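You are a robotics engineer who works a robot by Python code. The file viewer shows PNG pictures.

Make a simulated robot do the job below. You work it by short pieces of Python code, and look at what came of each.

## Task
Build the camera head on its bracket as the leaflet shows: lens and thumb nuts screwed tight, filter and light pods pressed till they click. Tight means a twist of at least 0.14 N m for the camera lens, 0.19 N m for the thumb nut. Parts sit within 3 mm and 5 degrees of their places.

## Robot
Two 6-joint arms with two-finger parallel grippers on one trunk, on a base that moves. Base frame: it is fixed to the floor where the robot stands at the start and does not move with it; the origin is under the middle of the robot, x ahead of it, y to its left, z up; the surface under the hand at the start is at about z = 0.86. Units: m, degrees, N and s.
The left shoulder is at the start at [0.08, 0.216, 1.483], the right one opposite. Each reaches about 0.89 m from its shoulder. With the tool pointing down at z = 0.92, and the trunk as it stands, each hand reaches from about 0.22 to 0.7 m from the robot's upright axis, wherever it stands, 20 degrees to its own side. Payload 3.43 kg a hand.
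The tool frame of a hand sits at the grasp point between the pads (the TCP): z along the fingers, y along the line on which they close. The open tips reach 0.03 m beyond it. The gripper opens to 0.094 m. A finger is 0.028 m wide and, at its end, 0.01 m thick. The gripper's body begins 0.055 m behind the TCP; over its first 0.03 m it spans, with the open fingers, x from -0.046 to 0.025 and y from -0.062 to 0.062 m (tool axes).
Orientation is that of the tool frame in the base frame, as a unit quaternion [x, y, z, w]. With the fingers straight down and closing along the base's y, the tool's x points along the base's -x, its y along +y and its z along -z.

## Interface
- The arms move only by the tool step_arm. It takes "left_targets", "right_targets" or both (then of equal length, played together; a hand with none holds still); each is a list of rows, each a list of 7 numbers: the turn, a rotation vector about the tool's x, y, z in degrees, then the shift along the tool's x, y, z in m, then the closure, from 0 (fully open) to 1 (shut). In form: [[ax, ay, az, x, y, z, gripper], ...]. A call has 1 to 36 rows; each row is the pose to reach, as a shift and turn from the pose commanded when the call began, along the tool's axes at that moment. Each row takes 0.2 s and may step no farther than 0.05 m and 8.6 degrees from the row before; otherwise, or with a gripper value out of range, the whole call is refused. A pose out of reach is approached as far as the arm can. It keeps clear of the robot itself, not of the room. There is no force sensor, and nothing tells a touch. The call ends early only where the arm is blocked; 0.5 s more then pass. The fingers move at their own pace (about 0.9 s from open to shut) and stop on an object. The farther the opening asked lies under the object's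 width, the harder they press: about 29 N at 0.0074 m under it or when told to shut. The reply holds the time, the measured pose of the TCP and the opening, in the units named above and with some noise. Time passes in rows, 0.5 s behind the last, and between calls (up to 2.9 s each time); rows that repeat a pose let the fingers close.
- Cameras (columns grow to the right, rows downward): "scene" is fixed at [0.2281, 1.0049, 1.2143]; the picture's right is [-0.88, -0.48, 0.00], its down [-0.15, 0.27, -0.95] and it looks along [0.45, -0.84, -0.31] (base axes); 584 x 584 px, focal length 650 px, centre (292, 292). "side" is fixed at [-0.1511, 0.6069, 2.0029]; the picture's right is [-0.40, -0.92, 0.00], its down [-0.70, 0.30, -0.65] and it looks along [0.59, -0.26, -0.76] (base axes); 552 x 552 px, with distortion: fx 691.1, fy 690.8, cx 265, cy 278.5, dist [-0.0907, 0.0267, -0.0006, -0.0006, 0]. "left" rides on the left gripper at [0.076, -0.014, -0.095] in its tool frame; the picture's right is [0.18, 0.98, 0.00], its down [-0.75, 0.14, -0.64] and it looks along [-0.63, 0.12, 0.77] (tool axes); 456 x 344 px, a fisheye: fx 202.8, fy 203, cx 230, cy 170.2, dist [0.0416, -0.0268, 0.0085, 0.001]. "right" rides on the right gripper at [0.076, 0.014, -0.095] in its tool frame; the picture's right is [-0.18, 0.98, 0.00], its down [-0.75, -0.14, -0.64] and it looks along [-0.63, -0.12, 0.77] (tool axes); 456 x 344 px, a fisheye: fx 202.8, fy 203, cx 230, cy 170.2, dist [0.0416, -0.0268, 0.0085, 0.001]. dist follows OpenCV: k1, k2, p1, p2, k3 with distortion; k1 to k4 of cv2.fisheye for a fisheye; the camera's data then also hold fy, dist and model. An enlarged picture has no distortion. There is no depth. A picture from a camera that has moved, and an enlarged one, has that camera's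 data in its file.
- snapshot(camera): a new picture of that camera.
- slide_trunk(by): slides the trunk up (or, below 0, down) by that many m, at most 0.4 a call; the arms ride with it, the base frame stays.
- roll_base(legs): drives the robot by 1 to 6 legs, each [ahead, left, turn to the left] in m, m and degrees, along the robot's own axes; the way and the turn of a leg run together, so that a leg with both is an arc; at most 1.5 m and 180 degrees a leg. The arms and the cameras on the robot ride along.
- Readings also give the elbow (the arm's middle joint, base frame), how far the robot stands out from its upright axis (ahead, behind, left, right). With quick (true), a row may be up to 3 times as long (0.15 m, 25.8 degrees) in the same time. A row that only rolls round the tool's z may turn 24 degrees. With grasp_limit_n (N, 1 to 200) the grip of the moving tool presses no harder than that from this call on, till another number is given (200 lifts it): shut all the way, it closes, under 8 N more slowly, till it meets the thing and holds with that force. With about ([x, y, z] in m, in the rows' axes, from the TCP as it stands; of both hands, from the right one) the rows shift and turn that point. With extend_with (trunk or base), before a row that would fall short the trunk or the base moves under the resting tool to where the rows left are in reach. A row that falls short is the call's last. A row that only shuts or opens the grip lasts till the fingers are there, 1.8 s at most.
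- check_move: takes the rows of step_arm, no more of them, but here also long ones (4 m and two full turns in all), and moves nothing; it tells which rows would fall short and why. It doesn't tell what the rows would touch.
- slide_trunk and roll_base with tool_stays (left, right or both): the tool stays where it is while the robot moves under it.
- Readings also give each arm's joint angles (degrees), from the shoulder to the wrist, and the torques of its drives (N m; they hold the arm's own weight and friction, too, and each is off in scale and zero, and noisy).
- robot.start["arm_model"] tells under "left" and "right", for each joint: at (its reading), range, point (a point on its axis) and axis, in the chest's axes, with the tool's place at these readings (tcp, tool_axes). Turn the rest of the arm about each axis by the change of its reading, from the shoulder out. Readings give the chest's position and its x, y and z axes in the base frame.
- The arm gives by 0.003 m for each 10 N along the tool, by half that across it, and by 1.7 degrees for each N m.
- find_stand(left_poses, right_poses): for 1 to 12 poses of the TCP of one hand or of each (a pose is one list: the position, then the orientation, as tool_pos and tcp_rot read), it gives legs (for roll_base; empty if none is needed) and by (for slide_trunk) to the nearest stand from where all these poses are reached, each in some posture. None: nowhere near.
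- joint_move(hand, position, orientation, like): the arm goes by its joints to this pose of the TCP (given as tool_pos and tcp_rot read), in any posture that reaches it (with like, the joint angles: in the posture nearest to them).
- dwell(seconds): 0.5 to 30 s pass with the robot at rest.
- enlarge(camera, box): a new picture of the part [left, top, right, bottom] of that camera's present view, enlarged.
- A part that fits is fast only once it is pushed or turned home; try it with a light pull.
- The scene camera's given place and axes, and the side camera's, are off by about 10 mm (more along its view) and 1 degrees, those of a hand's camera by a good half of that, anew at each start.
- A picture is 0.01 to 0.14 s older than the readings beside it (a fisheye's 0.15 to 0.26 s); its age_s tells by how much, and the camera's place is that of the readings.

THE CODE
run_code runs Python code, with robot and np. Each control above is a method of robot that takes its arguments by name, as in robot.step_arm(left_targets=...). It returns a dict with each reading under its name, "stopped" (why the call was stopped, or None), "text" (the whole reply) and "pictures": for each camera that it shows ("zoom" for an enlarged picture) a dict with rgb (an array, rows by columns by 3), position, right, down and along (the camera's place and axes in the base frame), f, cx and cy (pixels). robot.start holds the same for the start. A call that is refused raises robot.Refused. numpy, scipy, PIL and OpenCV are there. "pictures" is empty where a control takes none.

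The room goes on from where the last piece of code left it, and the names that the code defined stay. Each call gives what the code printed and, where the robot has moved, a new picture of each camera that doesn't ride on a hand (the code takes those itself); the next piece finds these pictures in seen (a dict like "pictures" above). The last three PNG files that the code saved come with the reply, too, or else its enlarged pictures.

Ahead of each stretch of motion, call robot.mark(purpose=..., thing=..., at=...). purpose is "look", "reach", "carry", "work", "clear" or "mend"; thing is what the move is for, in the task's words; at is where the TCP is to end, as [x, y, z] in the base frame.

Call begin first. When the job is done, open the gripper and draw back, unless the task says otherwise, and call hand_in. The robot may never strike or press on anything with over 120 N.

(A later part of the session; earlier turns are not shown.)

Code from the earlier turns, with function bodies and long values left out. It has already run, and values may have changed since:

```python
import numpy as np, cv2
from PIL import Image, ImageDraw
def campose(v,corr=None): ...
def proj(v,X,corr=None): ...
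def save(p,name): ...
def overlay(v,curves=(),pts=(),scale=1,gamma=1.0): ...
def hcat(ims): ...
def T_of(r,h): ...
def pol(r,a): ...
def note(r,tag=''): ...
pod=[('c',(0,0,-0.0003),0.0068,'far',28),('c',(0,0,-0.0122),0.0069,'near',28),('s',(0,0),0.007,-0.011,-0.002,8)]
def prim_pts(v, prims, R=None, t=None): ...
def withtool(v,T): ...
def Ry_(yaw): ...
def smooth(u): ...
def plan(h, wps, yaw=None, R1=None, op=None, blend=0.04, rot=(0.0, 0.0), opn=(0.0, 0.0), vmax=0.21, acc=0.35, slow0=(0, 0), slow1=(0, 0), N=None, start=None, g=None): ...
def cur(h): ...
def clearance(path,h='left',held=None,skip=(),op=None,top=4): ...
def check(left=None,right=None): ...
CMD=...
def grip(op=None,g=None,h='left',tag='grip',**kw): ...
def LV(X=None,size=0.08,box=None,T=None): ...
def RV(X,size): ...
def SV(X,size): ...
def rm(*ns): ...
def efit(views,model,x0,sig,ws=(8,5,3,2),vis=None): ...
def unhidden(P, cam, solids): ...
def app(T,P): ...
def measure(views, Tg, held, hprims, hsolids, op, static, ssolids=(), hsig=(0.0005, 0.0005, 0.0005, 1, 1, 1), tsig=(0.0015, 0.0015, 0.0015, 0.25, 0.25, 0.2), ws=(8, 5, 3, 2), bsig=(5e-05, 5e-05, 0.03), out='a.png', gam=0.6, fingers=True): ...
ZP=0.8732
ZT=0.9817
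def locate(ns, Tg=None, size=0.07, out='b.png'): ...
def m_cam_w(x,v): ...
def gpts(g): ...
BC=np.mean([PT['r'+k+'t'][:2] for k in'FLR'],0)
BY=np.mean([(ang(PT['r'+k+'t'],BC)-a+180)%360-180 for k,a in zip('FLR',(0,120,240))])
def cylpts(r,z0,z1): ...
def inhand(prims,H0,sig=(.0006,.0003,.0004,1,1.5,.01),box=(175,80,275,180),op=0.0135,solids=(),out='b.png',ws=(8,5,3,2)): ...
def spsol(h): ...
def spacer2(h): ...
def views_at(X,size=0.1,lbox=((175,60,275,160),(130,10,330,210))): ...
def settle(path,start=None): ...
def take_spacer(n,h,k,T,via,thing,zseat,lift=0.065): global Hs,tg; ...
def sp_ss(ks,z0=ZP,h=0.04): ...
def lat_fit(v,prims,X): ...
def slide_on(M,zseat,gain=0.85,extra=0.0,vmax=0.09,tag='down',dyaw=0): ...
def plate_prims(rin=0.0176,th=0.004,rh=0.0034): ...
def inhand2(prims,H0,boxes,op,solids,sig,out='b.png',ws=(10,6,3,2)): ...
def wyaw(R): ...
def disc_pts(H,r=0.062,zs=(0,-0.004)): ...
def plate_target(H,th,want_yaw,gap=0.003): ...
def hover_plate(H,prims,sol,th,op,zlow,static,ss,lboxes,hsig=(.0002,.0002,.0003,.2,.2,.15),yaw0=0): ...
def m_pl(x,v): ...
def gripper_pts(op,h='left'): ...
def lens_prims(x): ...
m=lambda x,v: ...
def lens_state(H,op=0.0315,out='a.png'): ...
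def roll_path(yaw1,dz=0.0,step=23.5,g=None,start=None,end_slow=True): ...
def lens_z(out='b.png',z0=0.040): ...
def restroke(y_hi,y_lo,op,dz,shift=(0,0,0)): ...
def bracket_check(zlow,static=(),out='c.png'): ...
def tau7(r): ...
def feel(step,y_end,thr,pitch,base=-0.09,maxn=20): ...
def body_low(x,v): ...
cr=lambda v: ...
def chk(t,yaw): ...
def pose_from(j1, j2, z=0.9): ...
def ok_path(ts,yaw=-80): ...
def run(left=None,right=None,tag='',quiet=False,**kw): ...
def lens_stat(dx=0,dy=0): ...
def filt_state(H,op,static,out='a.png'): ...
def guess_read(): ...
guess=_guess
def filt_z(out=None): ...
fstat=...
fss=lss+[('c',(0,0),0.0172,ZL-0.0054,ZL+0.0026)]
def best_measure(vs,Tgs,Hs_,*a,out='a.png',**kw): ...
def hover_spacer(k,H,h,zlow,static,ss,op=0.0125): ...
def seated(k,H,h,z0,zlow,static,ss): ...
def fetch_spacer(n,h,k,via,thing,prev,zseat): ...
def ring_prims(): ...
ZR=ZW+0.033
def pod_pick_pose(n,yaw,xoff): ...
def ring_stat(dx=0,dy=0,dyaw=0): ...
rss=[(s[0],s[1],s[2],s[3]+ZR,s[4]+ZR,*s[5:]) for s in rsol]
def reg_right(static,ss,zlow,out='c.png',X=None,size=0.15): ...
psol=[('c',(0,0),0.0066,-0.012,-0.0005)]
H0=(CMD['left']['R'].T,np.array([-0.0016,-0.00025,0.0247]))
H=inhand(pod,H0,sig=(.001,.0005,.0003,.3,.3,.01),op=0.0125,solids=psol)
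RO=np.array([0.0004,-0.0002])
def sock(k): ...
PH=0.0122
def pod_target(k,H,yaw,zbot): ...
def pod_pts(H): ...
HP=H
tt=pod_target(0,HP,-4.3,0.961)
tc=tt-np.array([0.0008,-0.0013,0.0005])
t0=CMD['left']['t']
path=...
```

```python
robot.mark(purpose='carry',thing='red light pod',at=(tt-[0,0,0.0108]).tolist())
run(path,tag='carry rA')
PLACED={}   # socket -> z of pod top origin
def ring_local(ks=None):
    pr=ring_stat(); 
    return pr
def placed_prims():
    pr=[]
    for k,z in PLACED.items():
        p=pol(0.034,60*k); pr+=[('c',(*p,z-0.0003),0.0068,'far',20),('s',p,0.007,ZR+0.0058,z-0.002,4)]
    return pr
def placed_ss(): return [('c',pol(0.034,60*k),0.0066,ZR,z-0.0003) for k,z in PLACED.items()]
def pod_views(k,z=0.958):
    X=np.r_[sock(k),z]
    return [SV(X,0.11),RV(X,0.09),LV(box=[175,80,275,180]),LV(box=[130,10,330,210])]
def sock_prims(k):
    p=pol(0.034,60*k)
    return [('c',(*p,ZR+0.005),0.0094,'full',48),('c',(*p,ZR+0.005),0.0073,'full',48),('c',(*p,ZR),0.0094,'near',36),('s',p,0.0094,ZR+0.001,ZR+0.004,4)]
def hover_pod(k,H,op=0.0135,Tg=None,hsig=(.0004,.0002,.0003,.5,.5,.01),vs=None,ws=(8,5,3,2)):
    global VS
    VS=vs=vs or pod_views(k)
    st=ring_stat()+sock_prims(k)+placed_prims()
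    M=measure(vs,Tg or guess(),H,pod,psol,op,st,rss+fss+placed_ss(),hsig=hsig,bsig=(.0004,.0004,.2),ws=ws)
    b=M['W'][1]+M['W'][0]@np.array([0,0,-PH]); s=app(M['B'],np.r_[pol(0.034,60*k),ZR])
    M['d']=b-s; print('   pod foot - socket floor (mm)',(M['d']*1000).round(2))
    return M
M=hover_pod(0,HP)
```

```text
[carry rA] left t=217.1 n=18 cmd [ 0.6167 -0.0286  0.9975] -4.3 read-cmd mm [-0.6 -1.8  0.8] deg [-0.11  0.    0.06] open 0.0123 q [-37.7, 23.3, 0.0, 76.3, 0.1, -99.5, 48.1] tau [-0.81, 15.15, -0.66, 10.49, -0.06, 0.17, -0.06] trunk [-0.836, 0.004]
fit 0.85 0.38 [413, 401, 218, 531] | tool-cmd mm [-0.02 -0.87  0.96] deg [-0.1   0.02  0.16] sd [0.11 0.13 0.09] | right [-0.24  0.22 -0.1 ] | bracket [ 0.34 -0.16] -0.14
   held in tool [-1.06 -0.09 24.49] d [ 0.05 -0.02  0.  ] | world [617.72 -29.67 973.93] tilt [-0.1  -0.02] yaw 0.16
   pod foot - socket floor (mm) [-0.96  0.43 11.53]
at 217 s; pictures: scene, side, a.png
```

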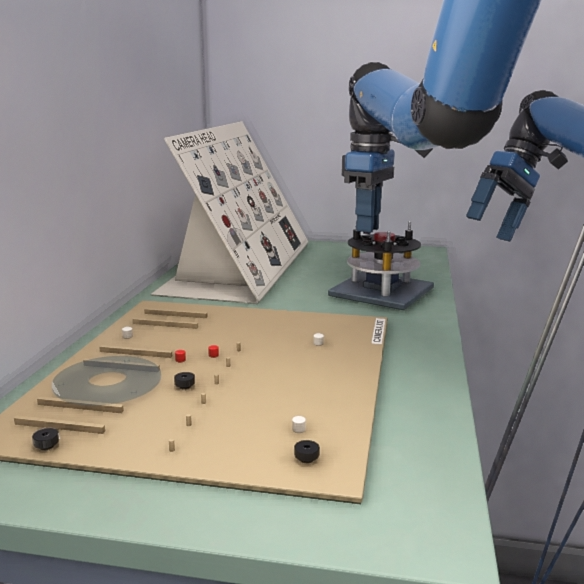

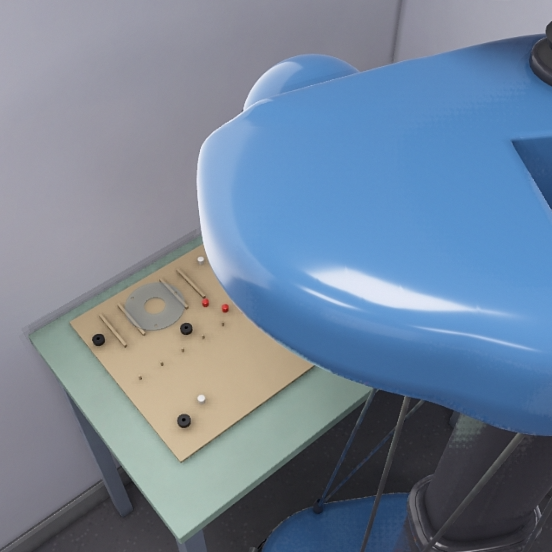

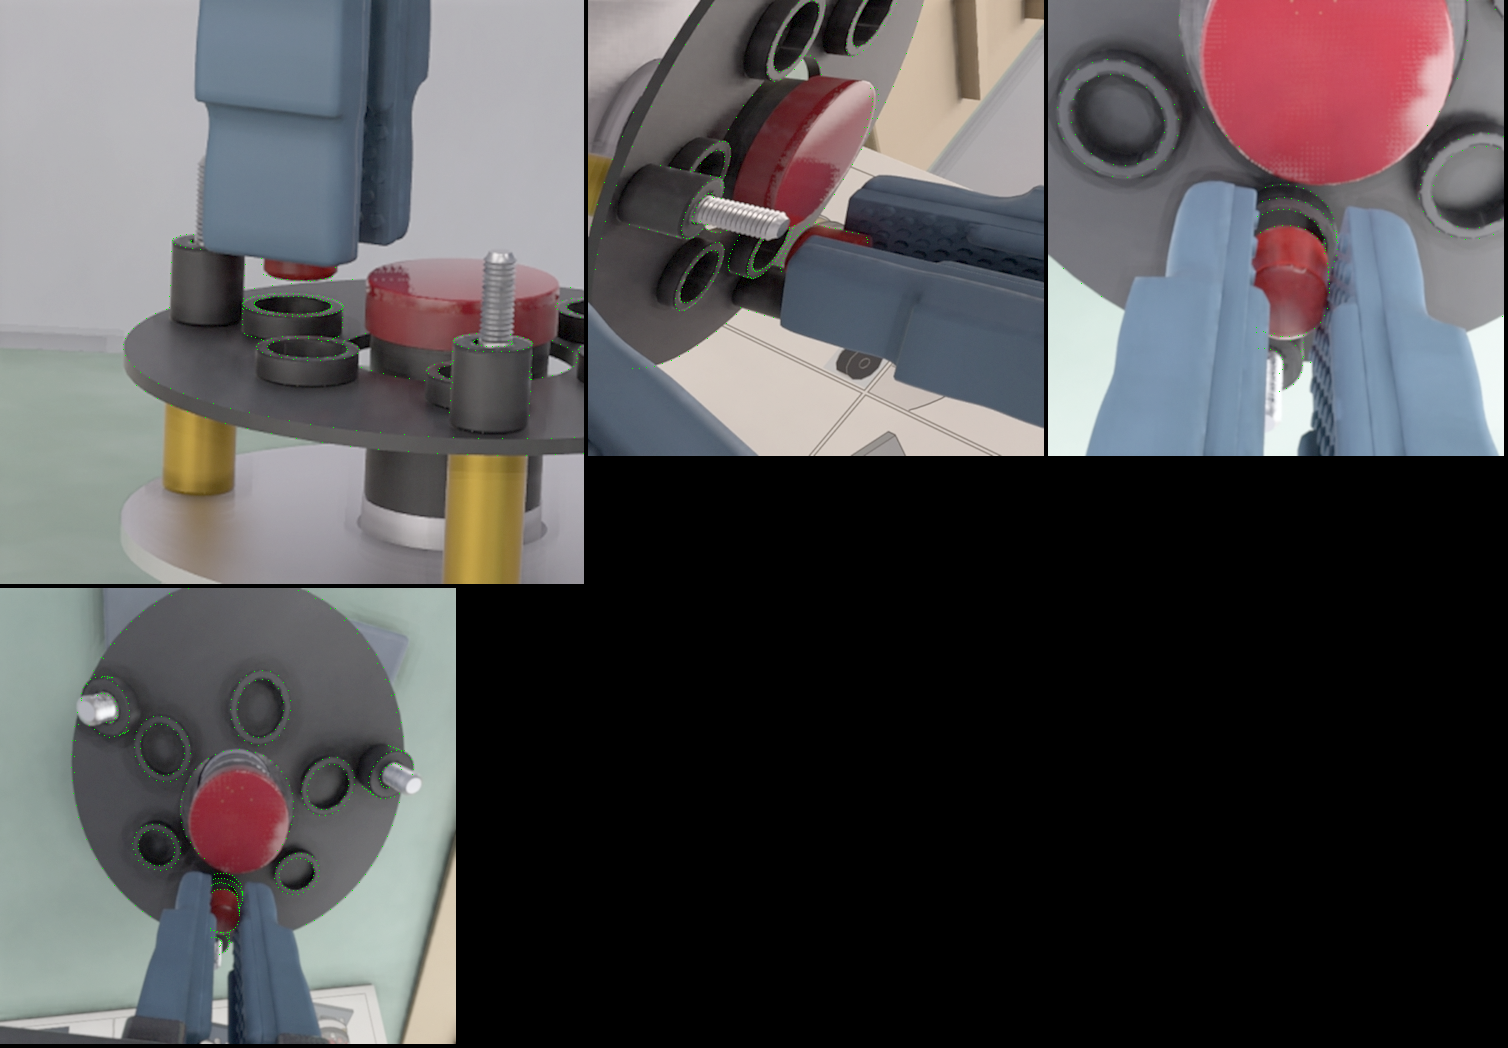

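```python
M=hover_pod(0,M['H'])
z=SV(np.r_[sock(0),0.958],0.05); save(z,'b.png')
```

```text
fit 0.85 0.39 [412, 405, 219, 531] | tool-cmd mm [ 0.01 -0.86  0.92] deg [-0.1   0.05  0.16] sd [0.11 0.13 0.09] | right [-0.24  0.21 -0.1 ] | bracket [ 0.34 -0.16] -0.14
   held in tool [-0.99 -0.06 24.39] d [ 0.11 -0.07  0.  ] | world [617.67 -29.63 973.99] tilt [-0.22 -0.05] yaw 0.16
   pod foot - socket floor (mm) [-1.    0.44 11.59]
at 217 s; pictures: a.png, b.png
```

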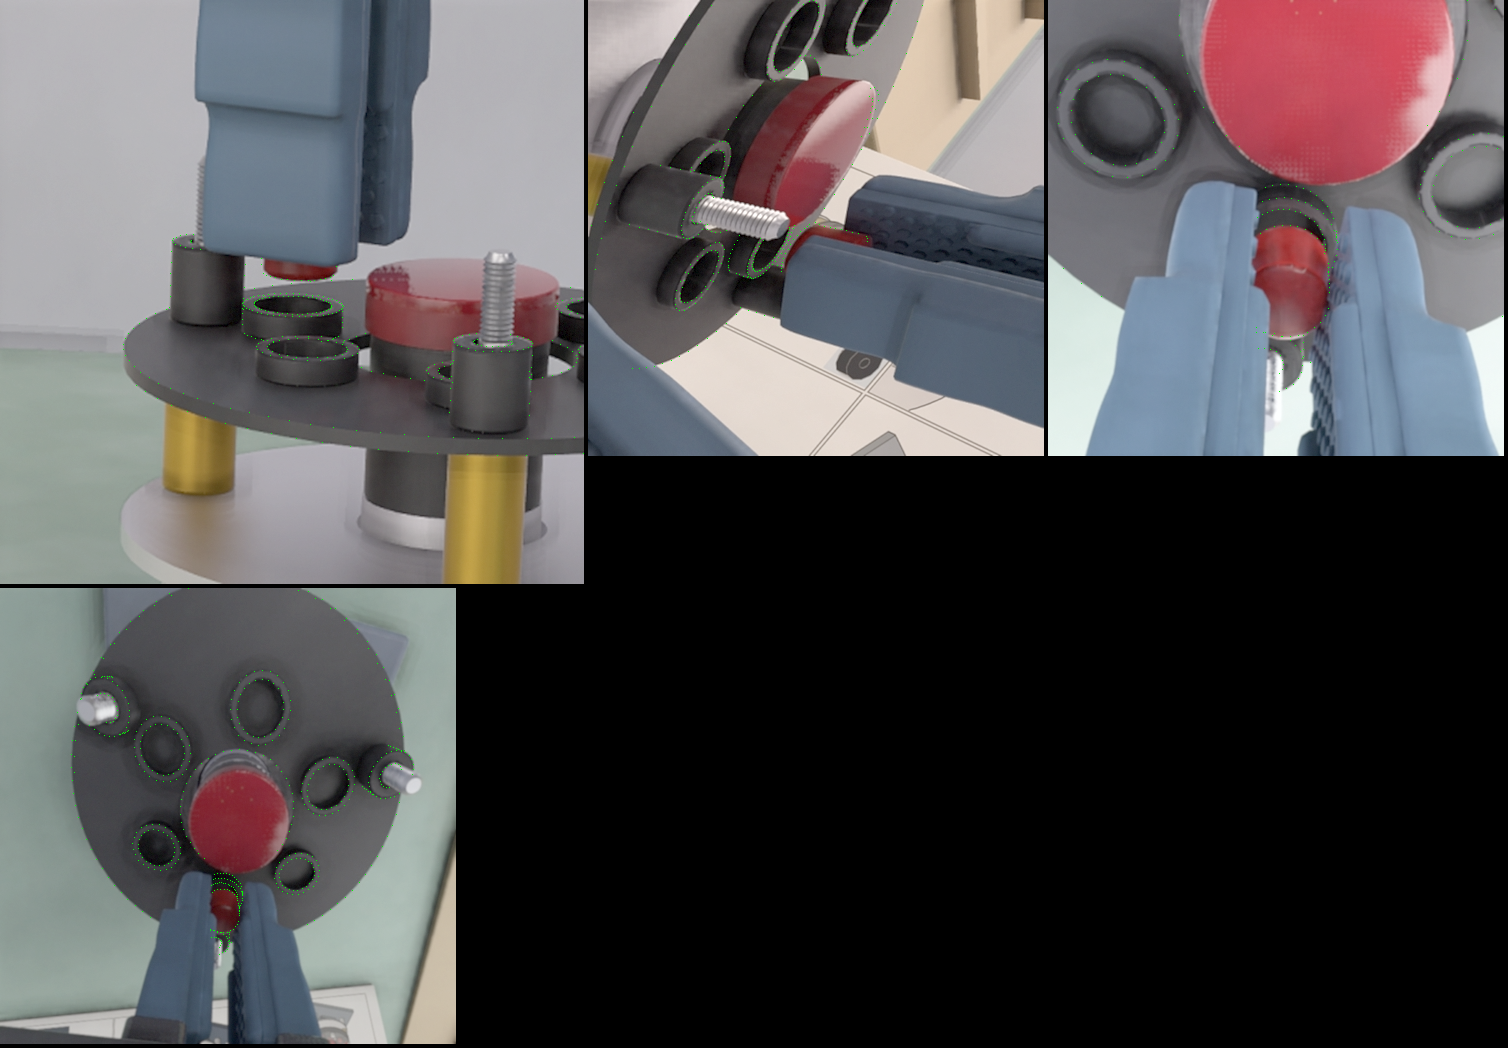

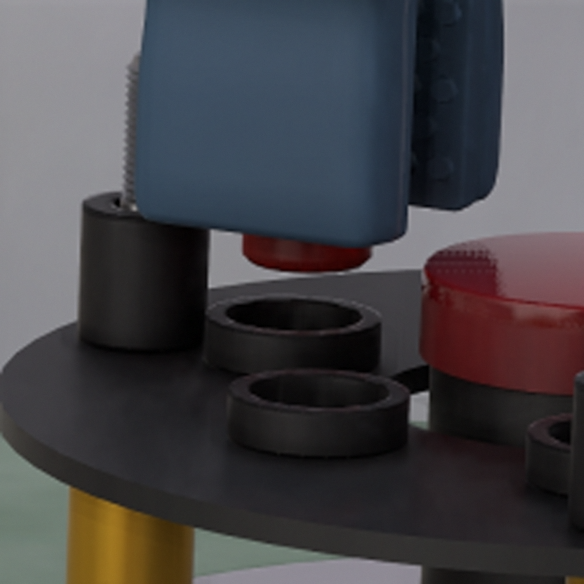

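```python
pod2=[('c',(0,0,-PH),0.0069,(-85,85),48),('s',(0,0),0.007,-PH+0.0008,-0.002,14),('c',(0,0,-0.0003),0.0068,'far',28)]
def local_pod(k,M,op=0.0135,out='b.png',vs=None,sig=(.001,.001,.001)):
    global LVS
    X=np.r_[sock(k),0.958]
    vs=vs or [SV(X,0.05),RV(X,0.05),LV(box=[195,95,260,160])]; LVS=vs
    Tt,W,B=M['T'],M['W'],M['B']
    for v in vs:
        if v['cam']=='left': v.update({kk:a for kk,a in withtool(v,Tt).items() if kk in('position','right','down','along')})
        v['blur']=1.3; v['wscale']=1.5
    sp=sock_prims(k)
    def pts(x,v):
        a,b=prim_pts(v,sp,*B); c,d=prim_pts(v,pod2,W[0],W[1]+x[:3]); return np.vstack([a,c]),np.vstack([b,d])
    def model(x,v):
        i=[id(u) for u in vs].index(id(v)); P,T=pts(x,v); R=campose(v)[0]
        return P+R[:,0]*x[3+2*i]+R[:,1]*x[4+2*i],T
    def vis(x,v):
        so=[('g',(Tt[0],Tt[1]+x[:3]),op)]+[('c',B,pol(0.052,a),0.003,ZP,ZT-0.001) for a in(0,120,240)]+[(s[0],B,*s[1:]) for s in rss+fss+placed_ss()]+[('c',(W[0],W[1]+x[:3]),*psol[0][1:])]
        return unhidden(pts(x,v)[0],campose(v)[1],so)
    x,q=efit(vs,model,np.zeros(3+2*len(vs)),[*sig]+[.0006]*(2*len(vs)),ws=(8,5,3,2),vis=vis)
    save(hcat([overlay(v,[model(x,v)[0][v['_vis']]],gamma=0.55) for v in vs]),out)
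    d=M['d']+x[:3]; print('local: foot-floor',(d*1000).round(2),'sd',(q['sd'][:3]*1000).round(2),'shifts',(x[3:]*1000).round(2),q['inl'],q['med'],q['n'])
    return d
d=local_pod(0,M)
```

```text
local: foot-floor [-1.28  0.36 12.15] sd [0.06 0.06 0.05] shifts [ 0.02 -0.02  0.03 -0.47  0.09  0.09] 0.79 0.43 [136, 114, 95]
at 217 s; pictures: b.png
```

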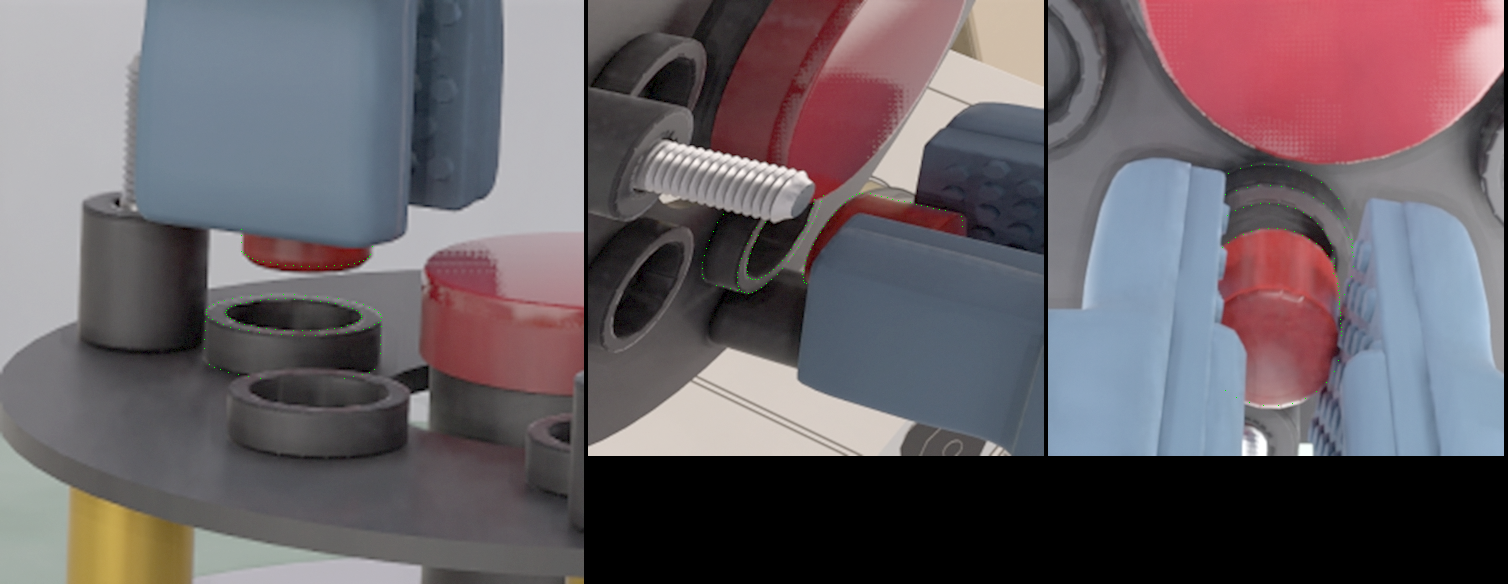

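```python
def nudge(dxyz,n=3,tag='nudge',**kw):
    R,t,y,g=cur('left'); d=np.array(dxyz,float)
    us=smooth(np.linspace(0,1,n+1)[1:]); ul=np.minimum(1,np.linspace(0,1,n+1)[1:]*1.6)
    return run([(R,t+np.r_[d[:2]*a,d[2]*u],y,g) for u,a in zip(us,ul)],tag=tag,**kw)
nudge([0.65*0.00118,-0.65*0.00038,-0.0055],n=3,tag='lower')
M=hover_pod(0,M['H']); d=local_pod(0,M)
```

```text
[lower] left t=218.0 n=3 cmd [ 0.6175 -0.0288  0.992 ] -4.3 read-cmd mm [-0.1 -1.3  0. ] deg [-0.12 -0.11  0.06] open 0.0123 q [-37.6, 23.4, 0.0, 75.3, 0.1, -98.5, 48.0] tau [-0.98, 14.27, -0.34, 10.35, -0.06, 0.13, -0.08] trunk [-0.836, 0.004]
fit 0.83 0.44 [346, 347, 211, 532] | tool-cmd mm [ 1.52 -0.23  1.23] deg [-0.08  0.15  0.22] sd [0.11 0.12 0.09] | right [-0.27  0.2  -0.08] | bracket [ 0.35 -0.12] -0.14
   held in tool [-1.07 -0.06 24.54] d [-0.02 -0.03 -0.  ] | world [619.99 -29.24 968.65] tilt [-0.18  0.01] yaw 0.22
   pod foot - socket floor (mm) [1.3  0.81 6.25]
local: foot-floor [1.14 0.84 6.7 ] sd [0.07 0.06 0.05] shifts [-0.    0.01  0.07 -0.45  0.01  0.02] 0.74 0.52 [109, 75, 90]
at 218 s; pictures: scene, side, a.png, b.png
```

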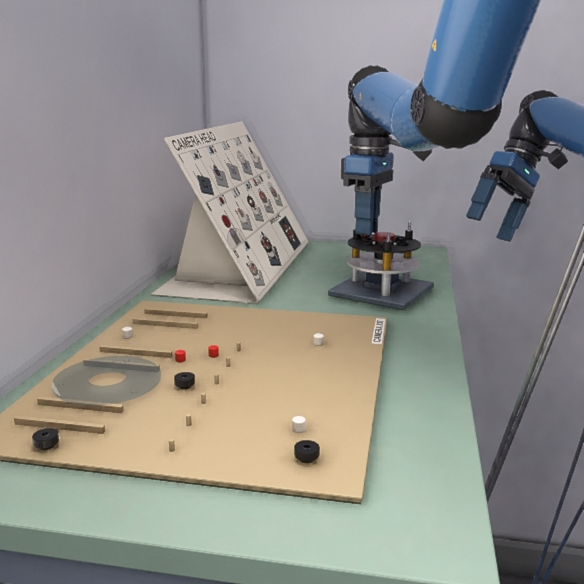

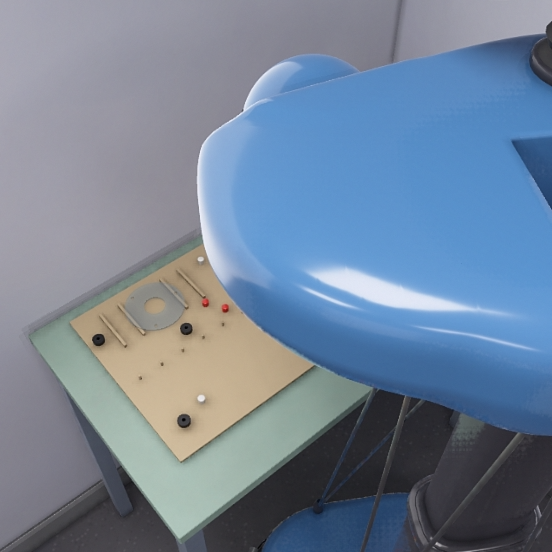

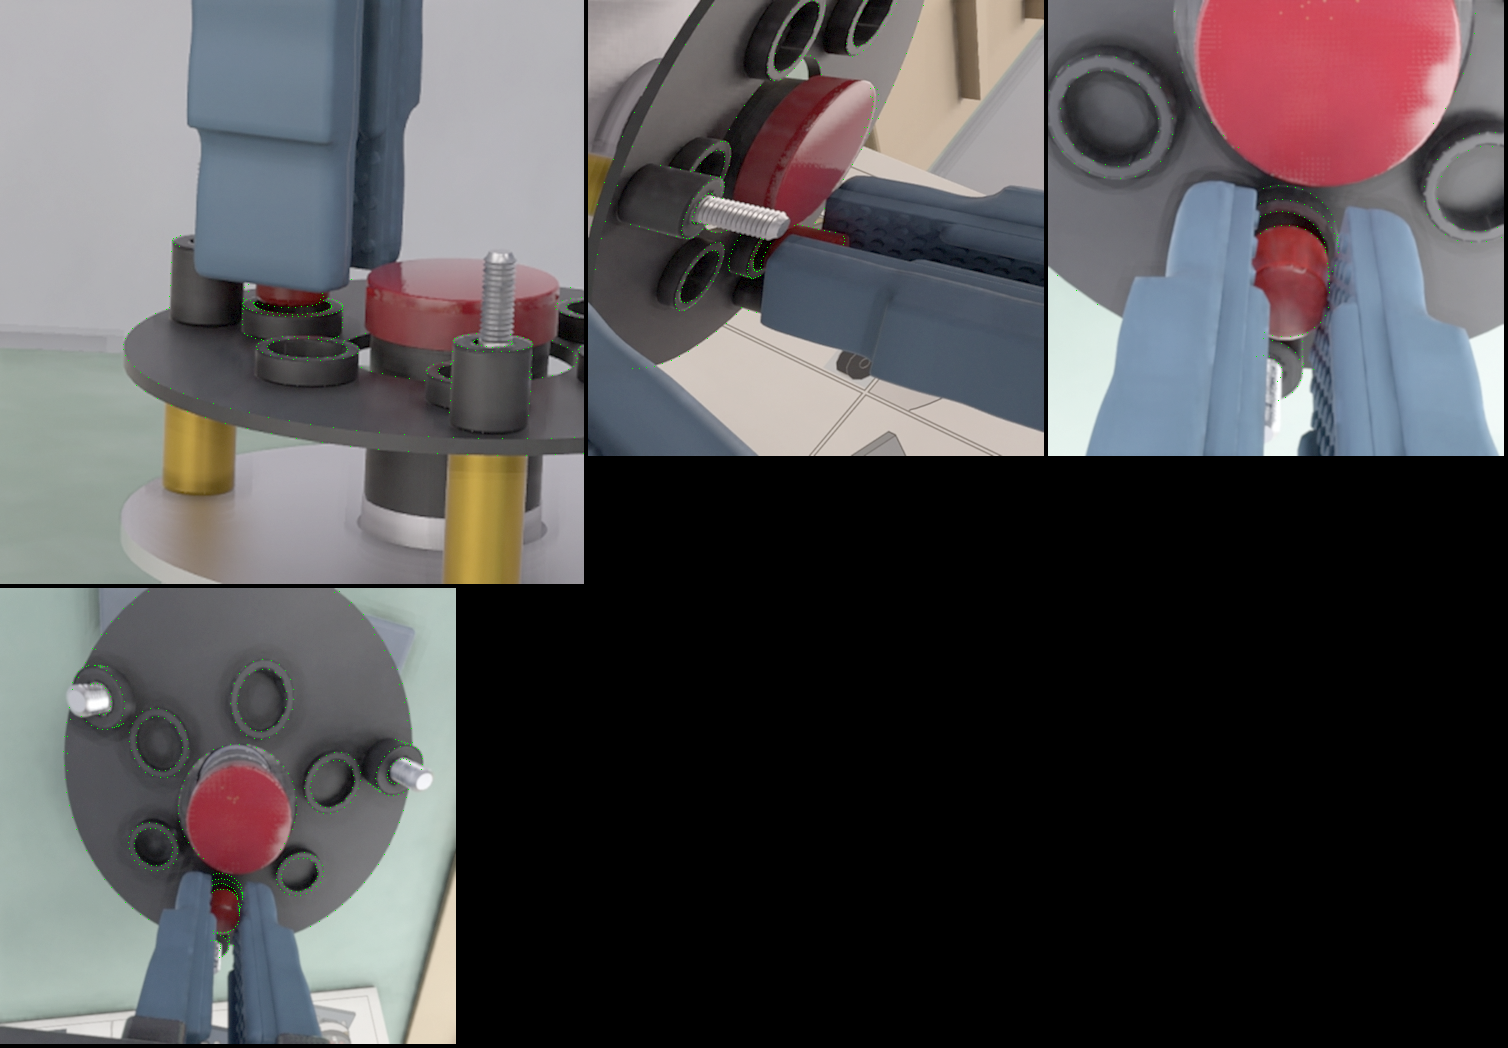

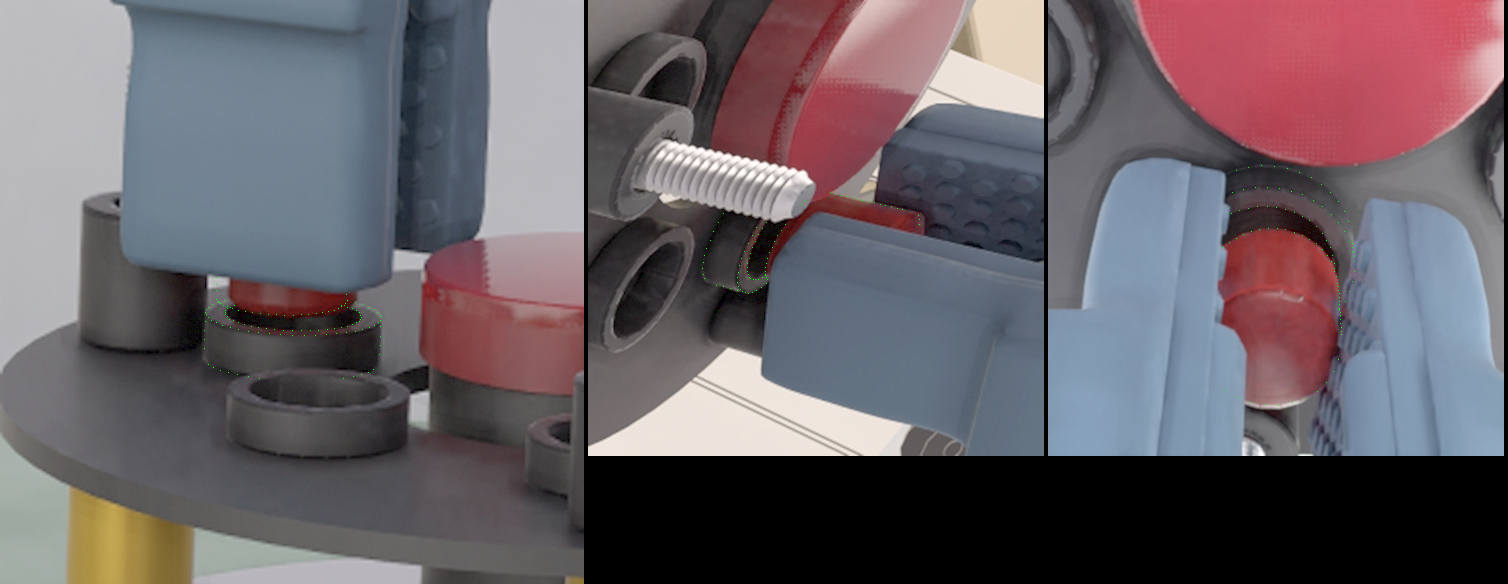

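```python
M=hover_pod(0,HP); d=local_pod(0,M)
v=LVS[0]; W=M['W']; B=M['B']
print(proj(v,app(B,np.r_[pol(0.034,0),ZR+0.005])),proj(v,app(B,np.r_[pol(0.034,0),ZR])+d), v['f']/np.linalg.norm(campose(v)[1]-W[1])/1000, campose(v)[0][:,0])
im=Image.open('b.png'); a=np.array(im)
save(hcat([cv2.resize(a[230:400,170:420],None,fx=3,fy=3,interpolation=cv2.INTER_CUBIC),cv2.resize(a[140:310,1180:1400],None,fx=3,fy=3,interpolation=cv2.INTER_CUBIC)]),'c.png')
```

```text
fit 0.83 0.42 [343, 346, 211, 531] | tool-cmd mm [ 1.55 -0.21  1.17] deg [-0.08  0.18  0.23] sd [0.1  0.12 0.09] | right [-0.28  0.2  -0.08] | bracket [ 0.35 -0.11] -0.13
   held in tool [-1.37  0.01 25.05] d [ 0.   -0.05  0.  ] | world [620.31 -29.18 968.08] tilt [-0.04  0.11] yaw 0.23
   pod foot - socket floor (mm) [1.6  0.89 5.68]
local: foot-floor [1.97 1.16 5.19] sd [0.06 0.06 0.08] shifts [-0.04  0.01  0.09 -0.56 -0.12  0.01] 0.67 0.57 [98, 64, 89]
[293.33930911 314.91007292] [272.33792184 313.42179264] 9.220351980521828 [-0.88966017 -0.45660313  0.00428469]
at 218 s; pictures: a.png, b.png, c.png
```

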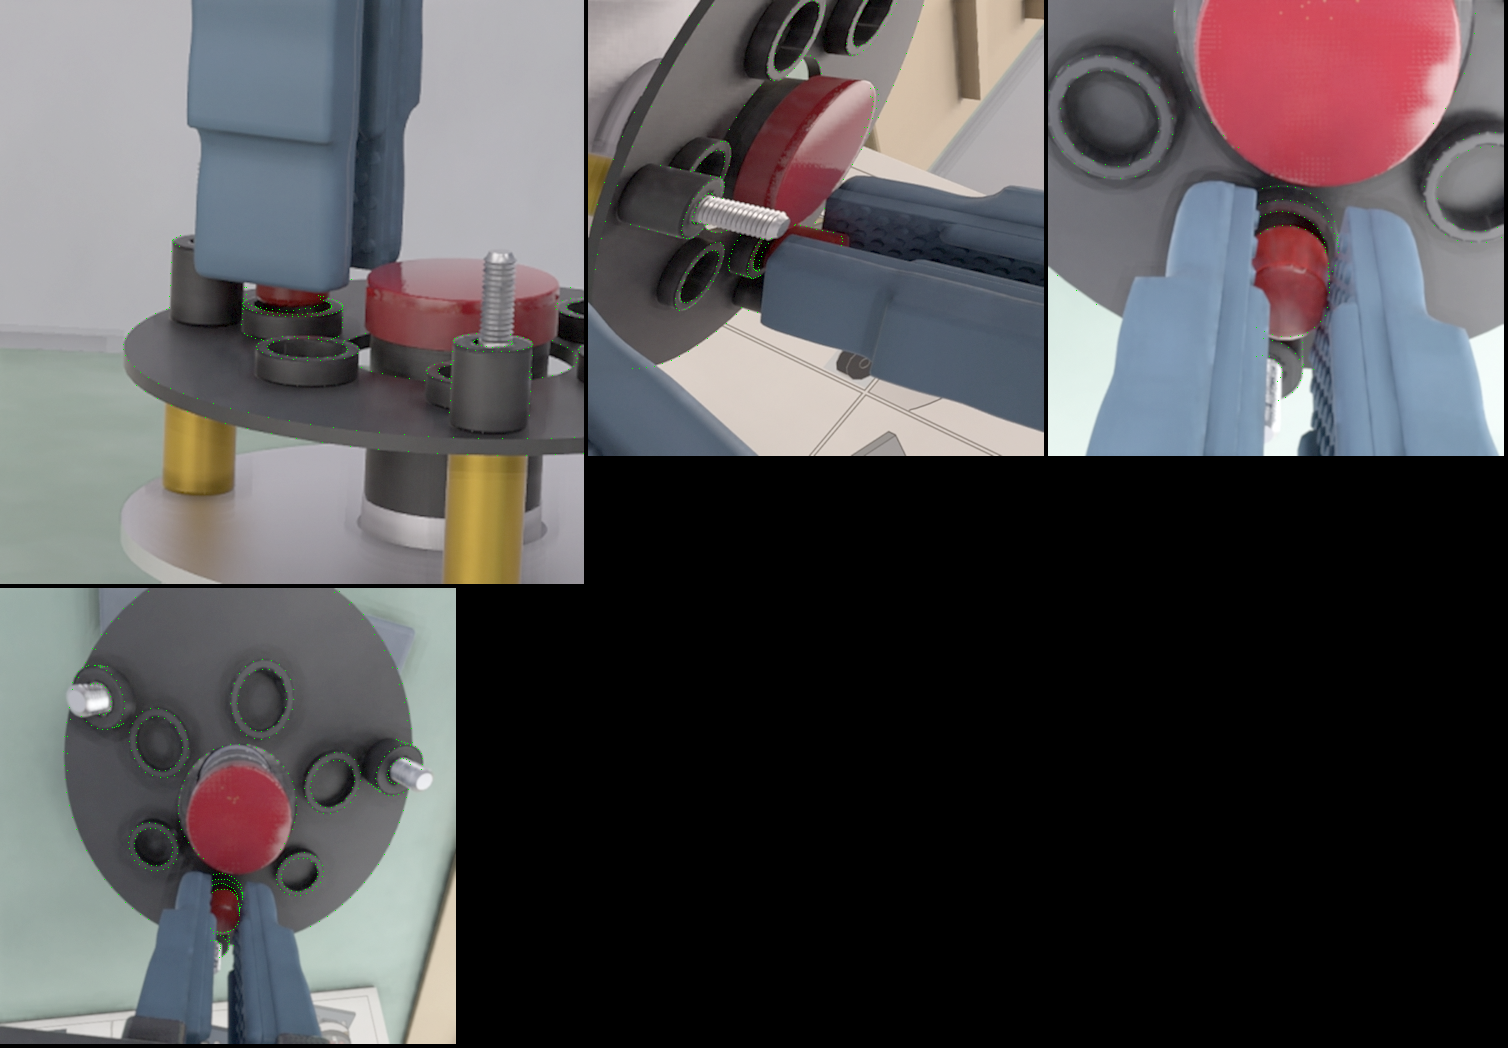

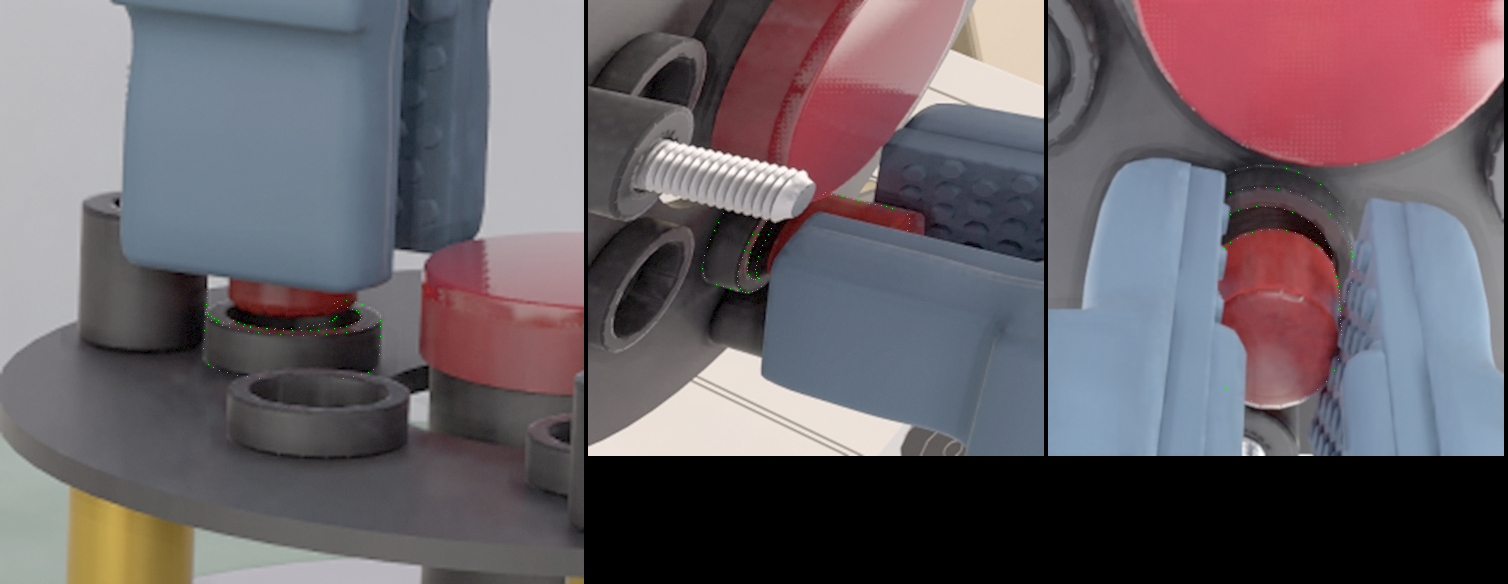

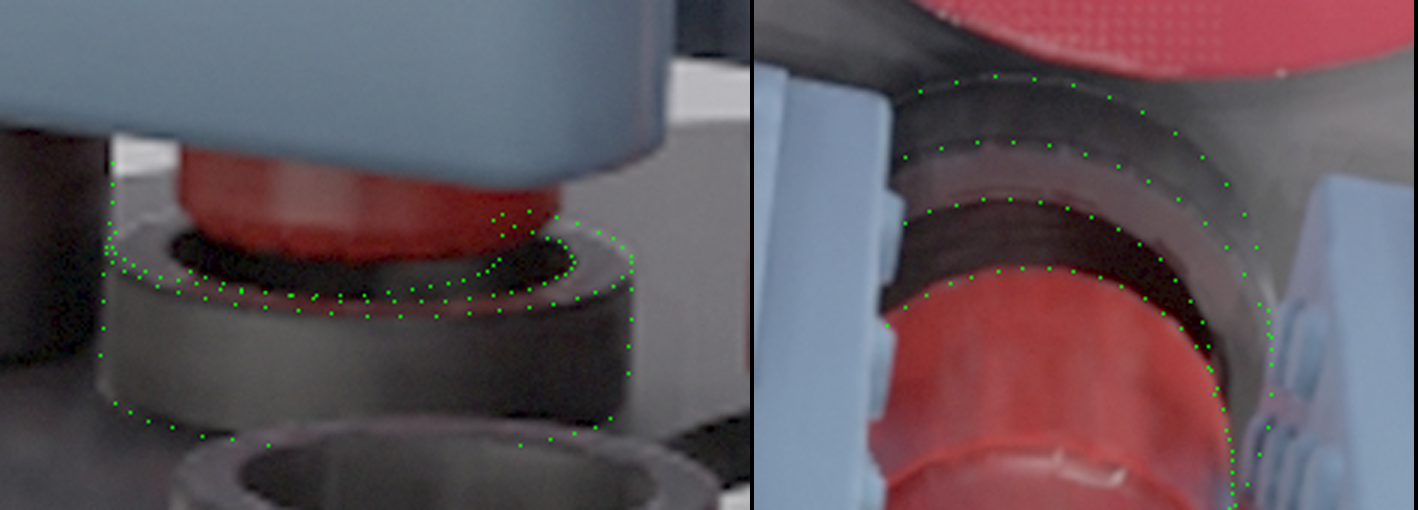

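```python
for c in ['left','scene','right','left']:
    r=robot.snapshot(camera=c); p=r['pictures'][c]
    print(c,{k:v for k,v in p.items() if k in('age_s',)},r.get('time_s'),[k for k in r.keys()][:30])
print(r['text'][:1500])
for v in LVS:
    X=np.r_[sock(0),0.962]; print(v['cam'],np.array([(proj(v,X+1e-3*e)-proj(v,X)) for e in np.eye(3)]).T.round(2))
```

```text
left {'age_s': 0.21} None ['stopped', 'text', 'taken', 'pictures']
scene {'age_s': 0.022} None ['stopped', 'text', 'taken', 'pictures']
right {'age_s': 0.174} None ['stopped', 'text', 'taken', 'pictures']
left {'age_s': 0.21} None ['stopped', 'text', 'taken', 'pictures']
taken
scene [[-8.73 -3.35  0.37]
 [-1.    1.87 -9.1 ]]
right [[-0.34  4.73  7.54]
 [ 4.28 -4.96  1.89]]
left [[-1.01  9.71 -0.12]
 [ 8.41  0.98  5.1 ]]
at 218 s; pictures: none, as the robot has not moved
```

```python
def rest(s=1.0):
    r=robot.dwell(seconds=s); note(r,'dwell'); R,t=T_of(r,'left'); print('rest: read-cmd',((t-CMD['left']['t'])*1000).round(1),'tau',r['left_joint torques'],'open',r['left_opening']); return r
rest(1.0)
pod2=[('c',(0,0,-PH+0.0004),0.0067,(-85,85),48),('s',(0,0),0.007,-PH+0.0014,-0.002,14),('c',(0,0,-0.0003),0.0068,'far',28)]
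M=hover_pod(0,(HP[0],np.array([-0.001,-0.0001,0.0244]))); d=local_pod(0,M)
a=np.array(Image.open('b.png')); save(hcat([cv2.resize(a[230:400,170:420],None,fx=3,fy=3,interpolation=cv2.INTER_CUBIC),cv2.resize(a[140:310,1180:1400],None,fx=3,fy=3,interpolation=cv2.INTER_CUBIC)]),'c.png')
```

```text
rest: read-cmd [-0.3 -1.1 -0.1] tau [-0.65, 14.87, -0.57, 10.43, -0.07, 0.07, -0.06] open 0.0123
fit 0.83 0.43 [360, 340, 196, 512] | tool-cmd mm [ 0.71 -0.64  0.41] deg [-0.04  0.2   0.2 ] sd [0.1  0.12 0.09] | right [-0.26  0.19 -0.07] | bracket [ 0.33 -0.12] -0.14
   held in tool [-1.19 -0.05 24.82] d [ 0.02 -0.17  0.  ] | world [619.28 -29.63 967.55] tilt [-0.03  0.01] yaw 0.2
   pod foot - socket floor (mm) [0.6  0.44 5.15]
local: foot-floor [0.35 0.42 4.56] sd [0.07 0.07 0.06] shifts [ 0.01 -0.01  0.04 -0.48  0.04  0.17] 0.73 0.45 [106, 57, 80]
at 219 s; pictures: scene, side, a.png, b.png, c.png
```

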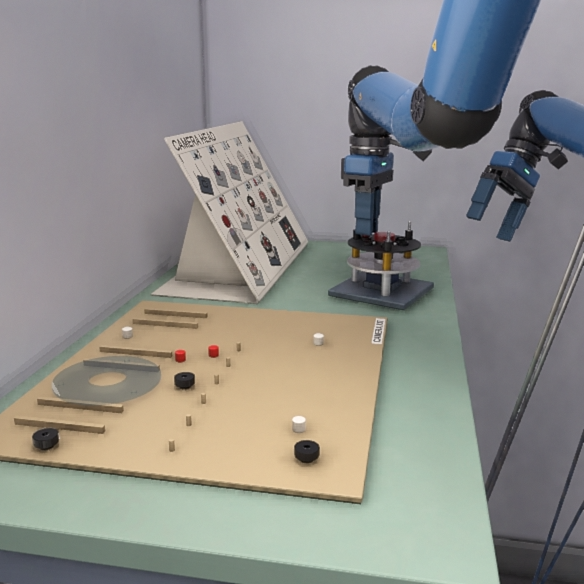

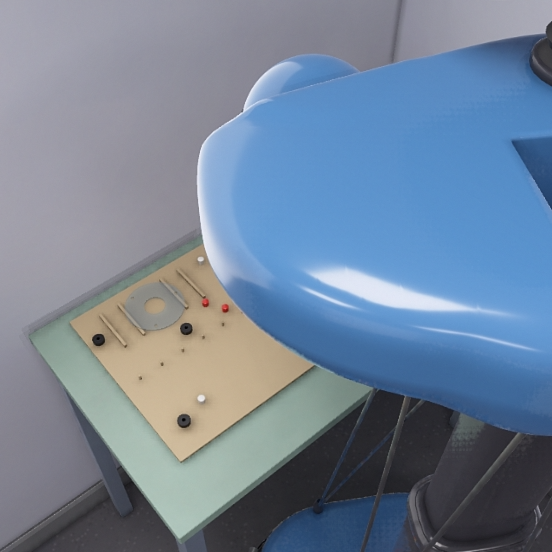

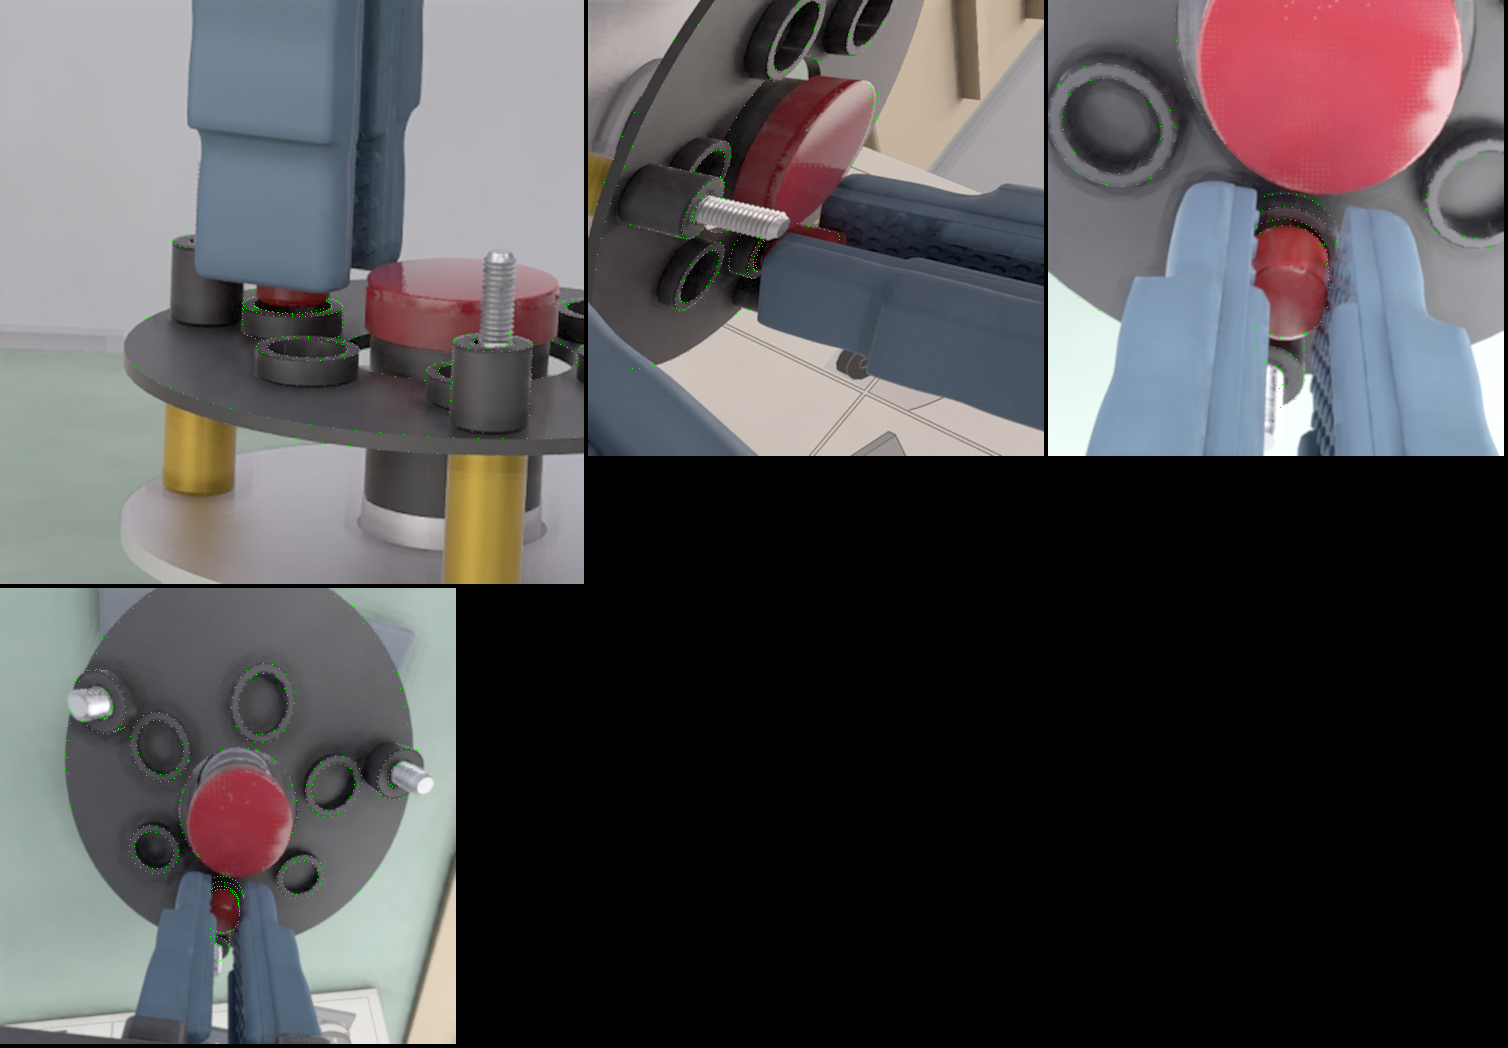

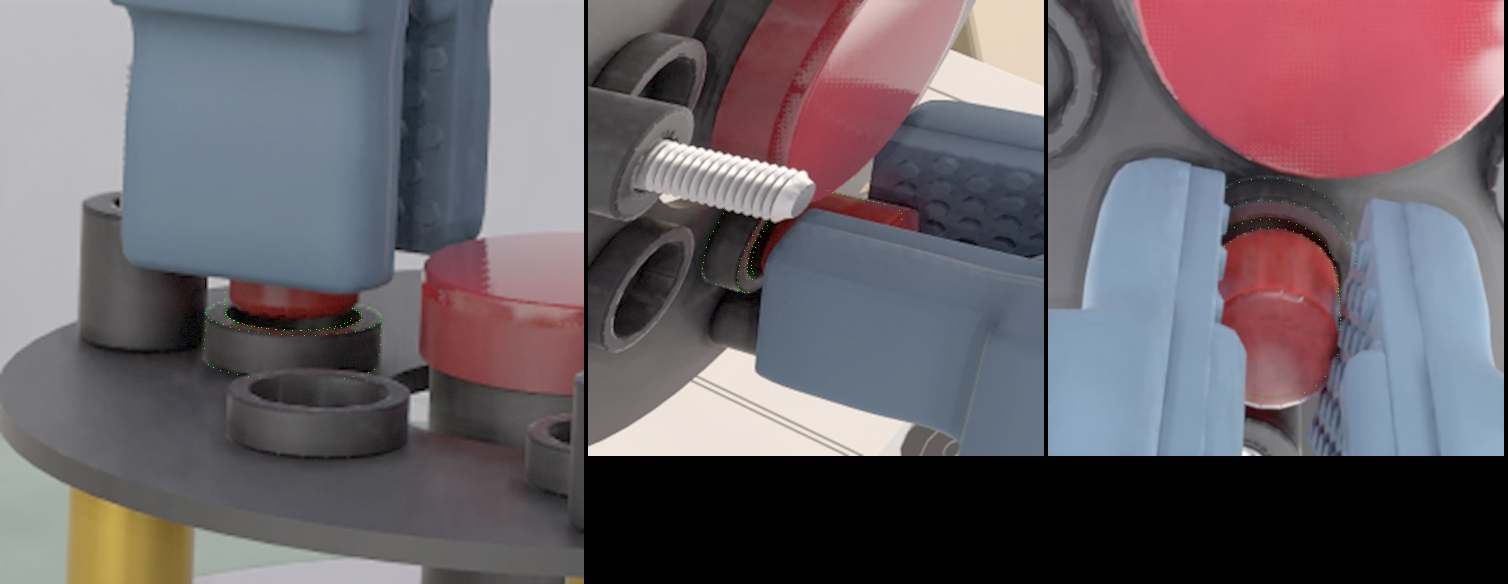

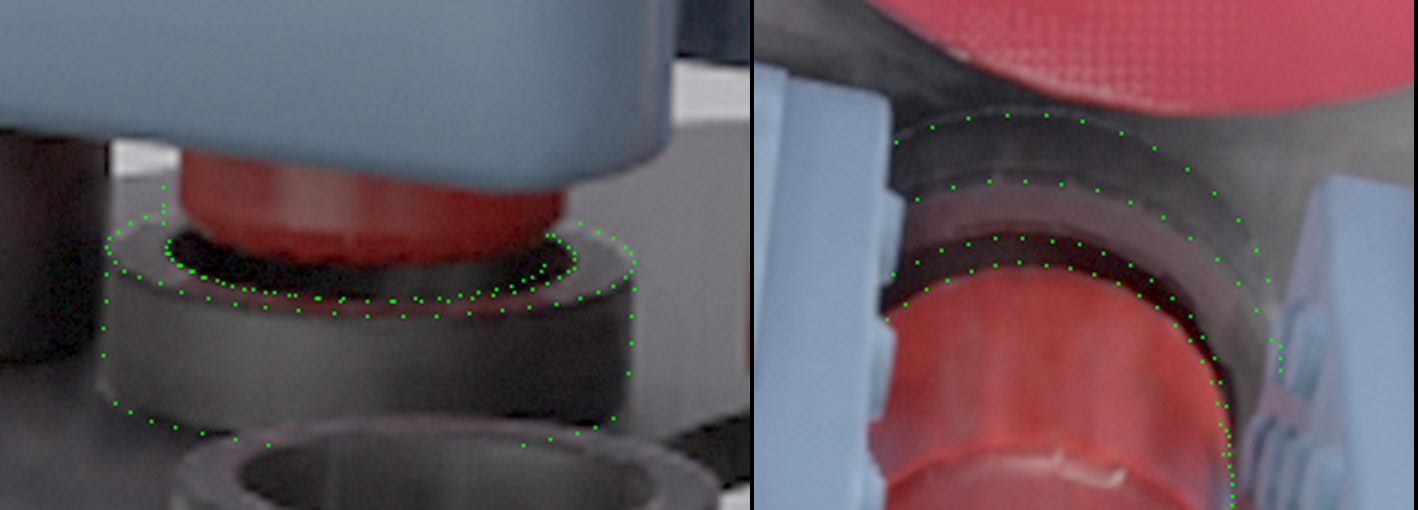

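```python
robot.mark(purpose='work',thing='red light pod',at=(CMD['left']['t']+[0,0,-0.0061]).tolist())
R,t,y,g=cur('left'); Z_FLOOR=t[2]-0.0061; dxy=np.array([0.0002,-0.00033,0])
path=[(R,t+dxy*a+[0,0,-dz],y,g) for a,dz in[(0.8,0.0001),(1,0.0006),(1,0.0018),(1,0.0032),(1,0.0040),(1,0.0042)]]
r=run(path,tag='insert')
X=np.r_[sock(0),0.958]
save(hcat([overlay(v,gamma=0.55) for v in[SV(X,0.05),RV(X,0.05),LV(box=[195,95,260,160])]]),'b.png')
```

```text
[insert] left t=220.3 n=6 cmd [ 0.6177 -0.0292  0.9878] -4.3 read-cmd mm [-1.   0.2  1.4] deg [-0.12 -0.11  0.06] open 0.0122 q [-37.6, 23.3, 0.0, 74.7, 0.1, -97.9, 47.9] tau [-0.5, 14.3, -0.71, 10.53, -0.07, 0.07, -0.06] trunk [-0.836, 0.004]
at 220 s; pictures: scene, side, b.png
```

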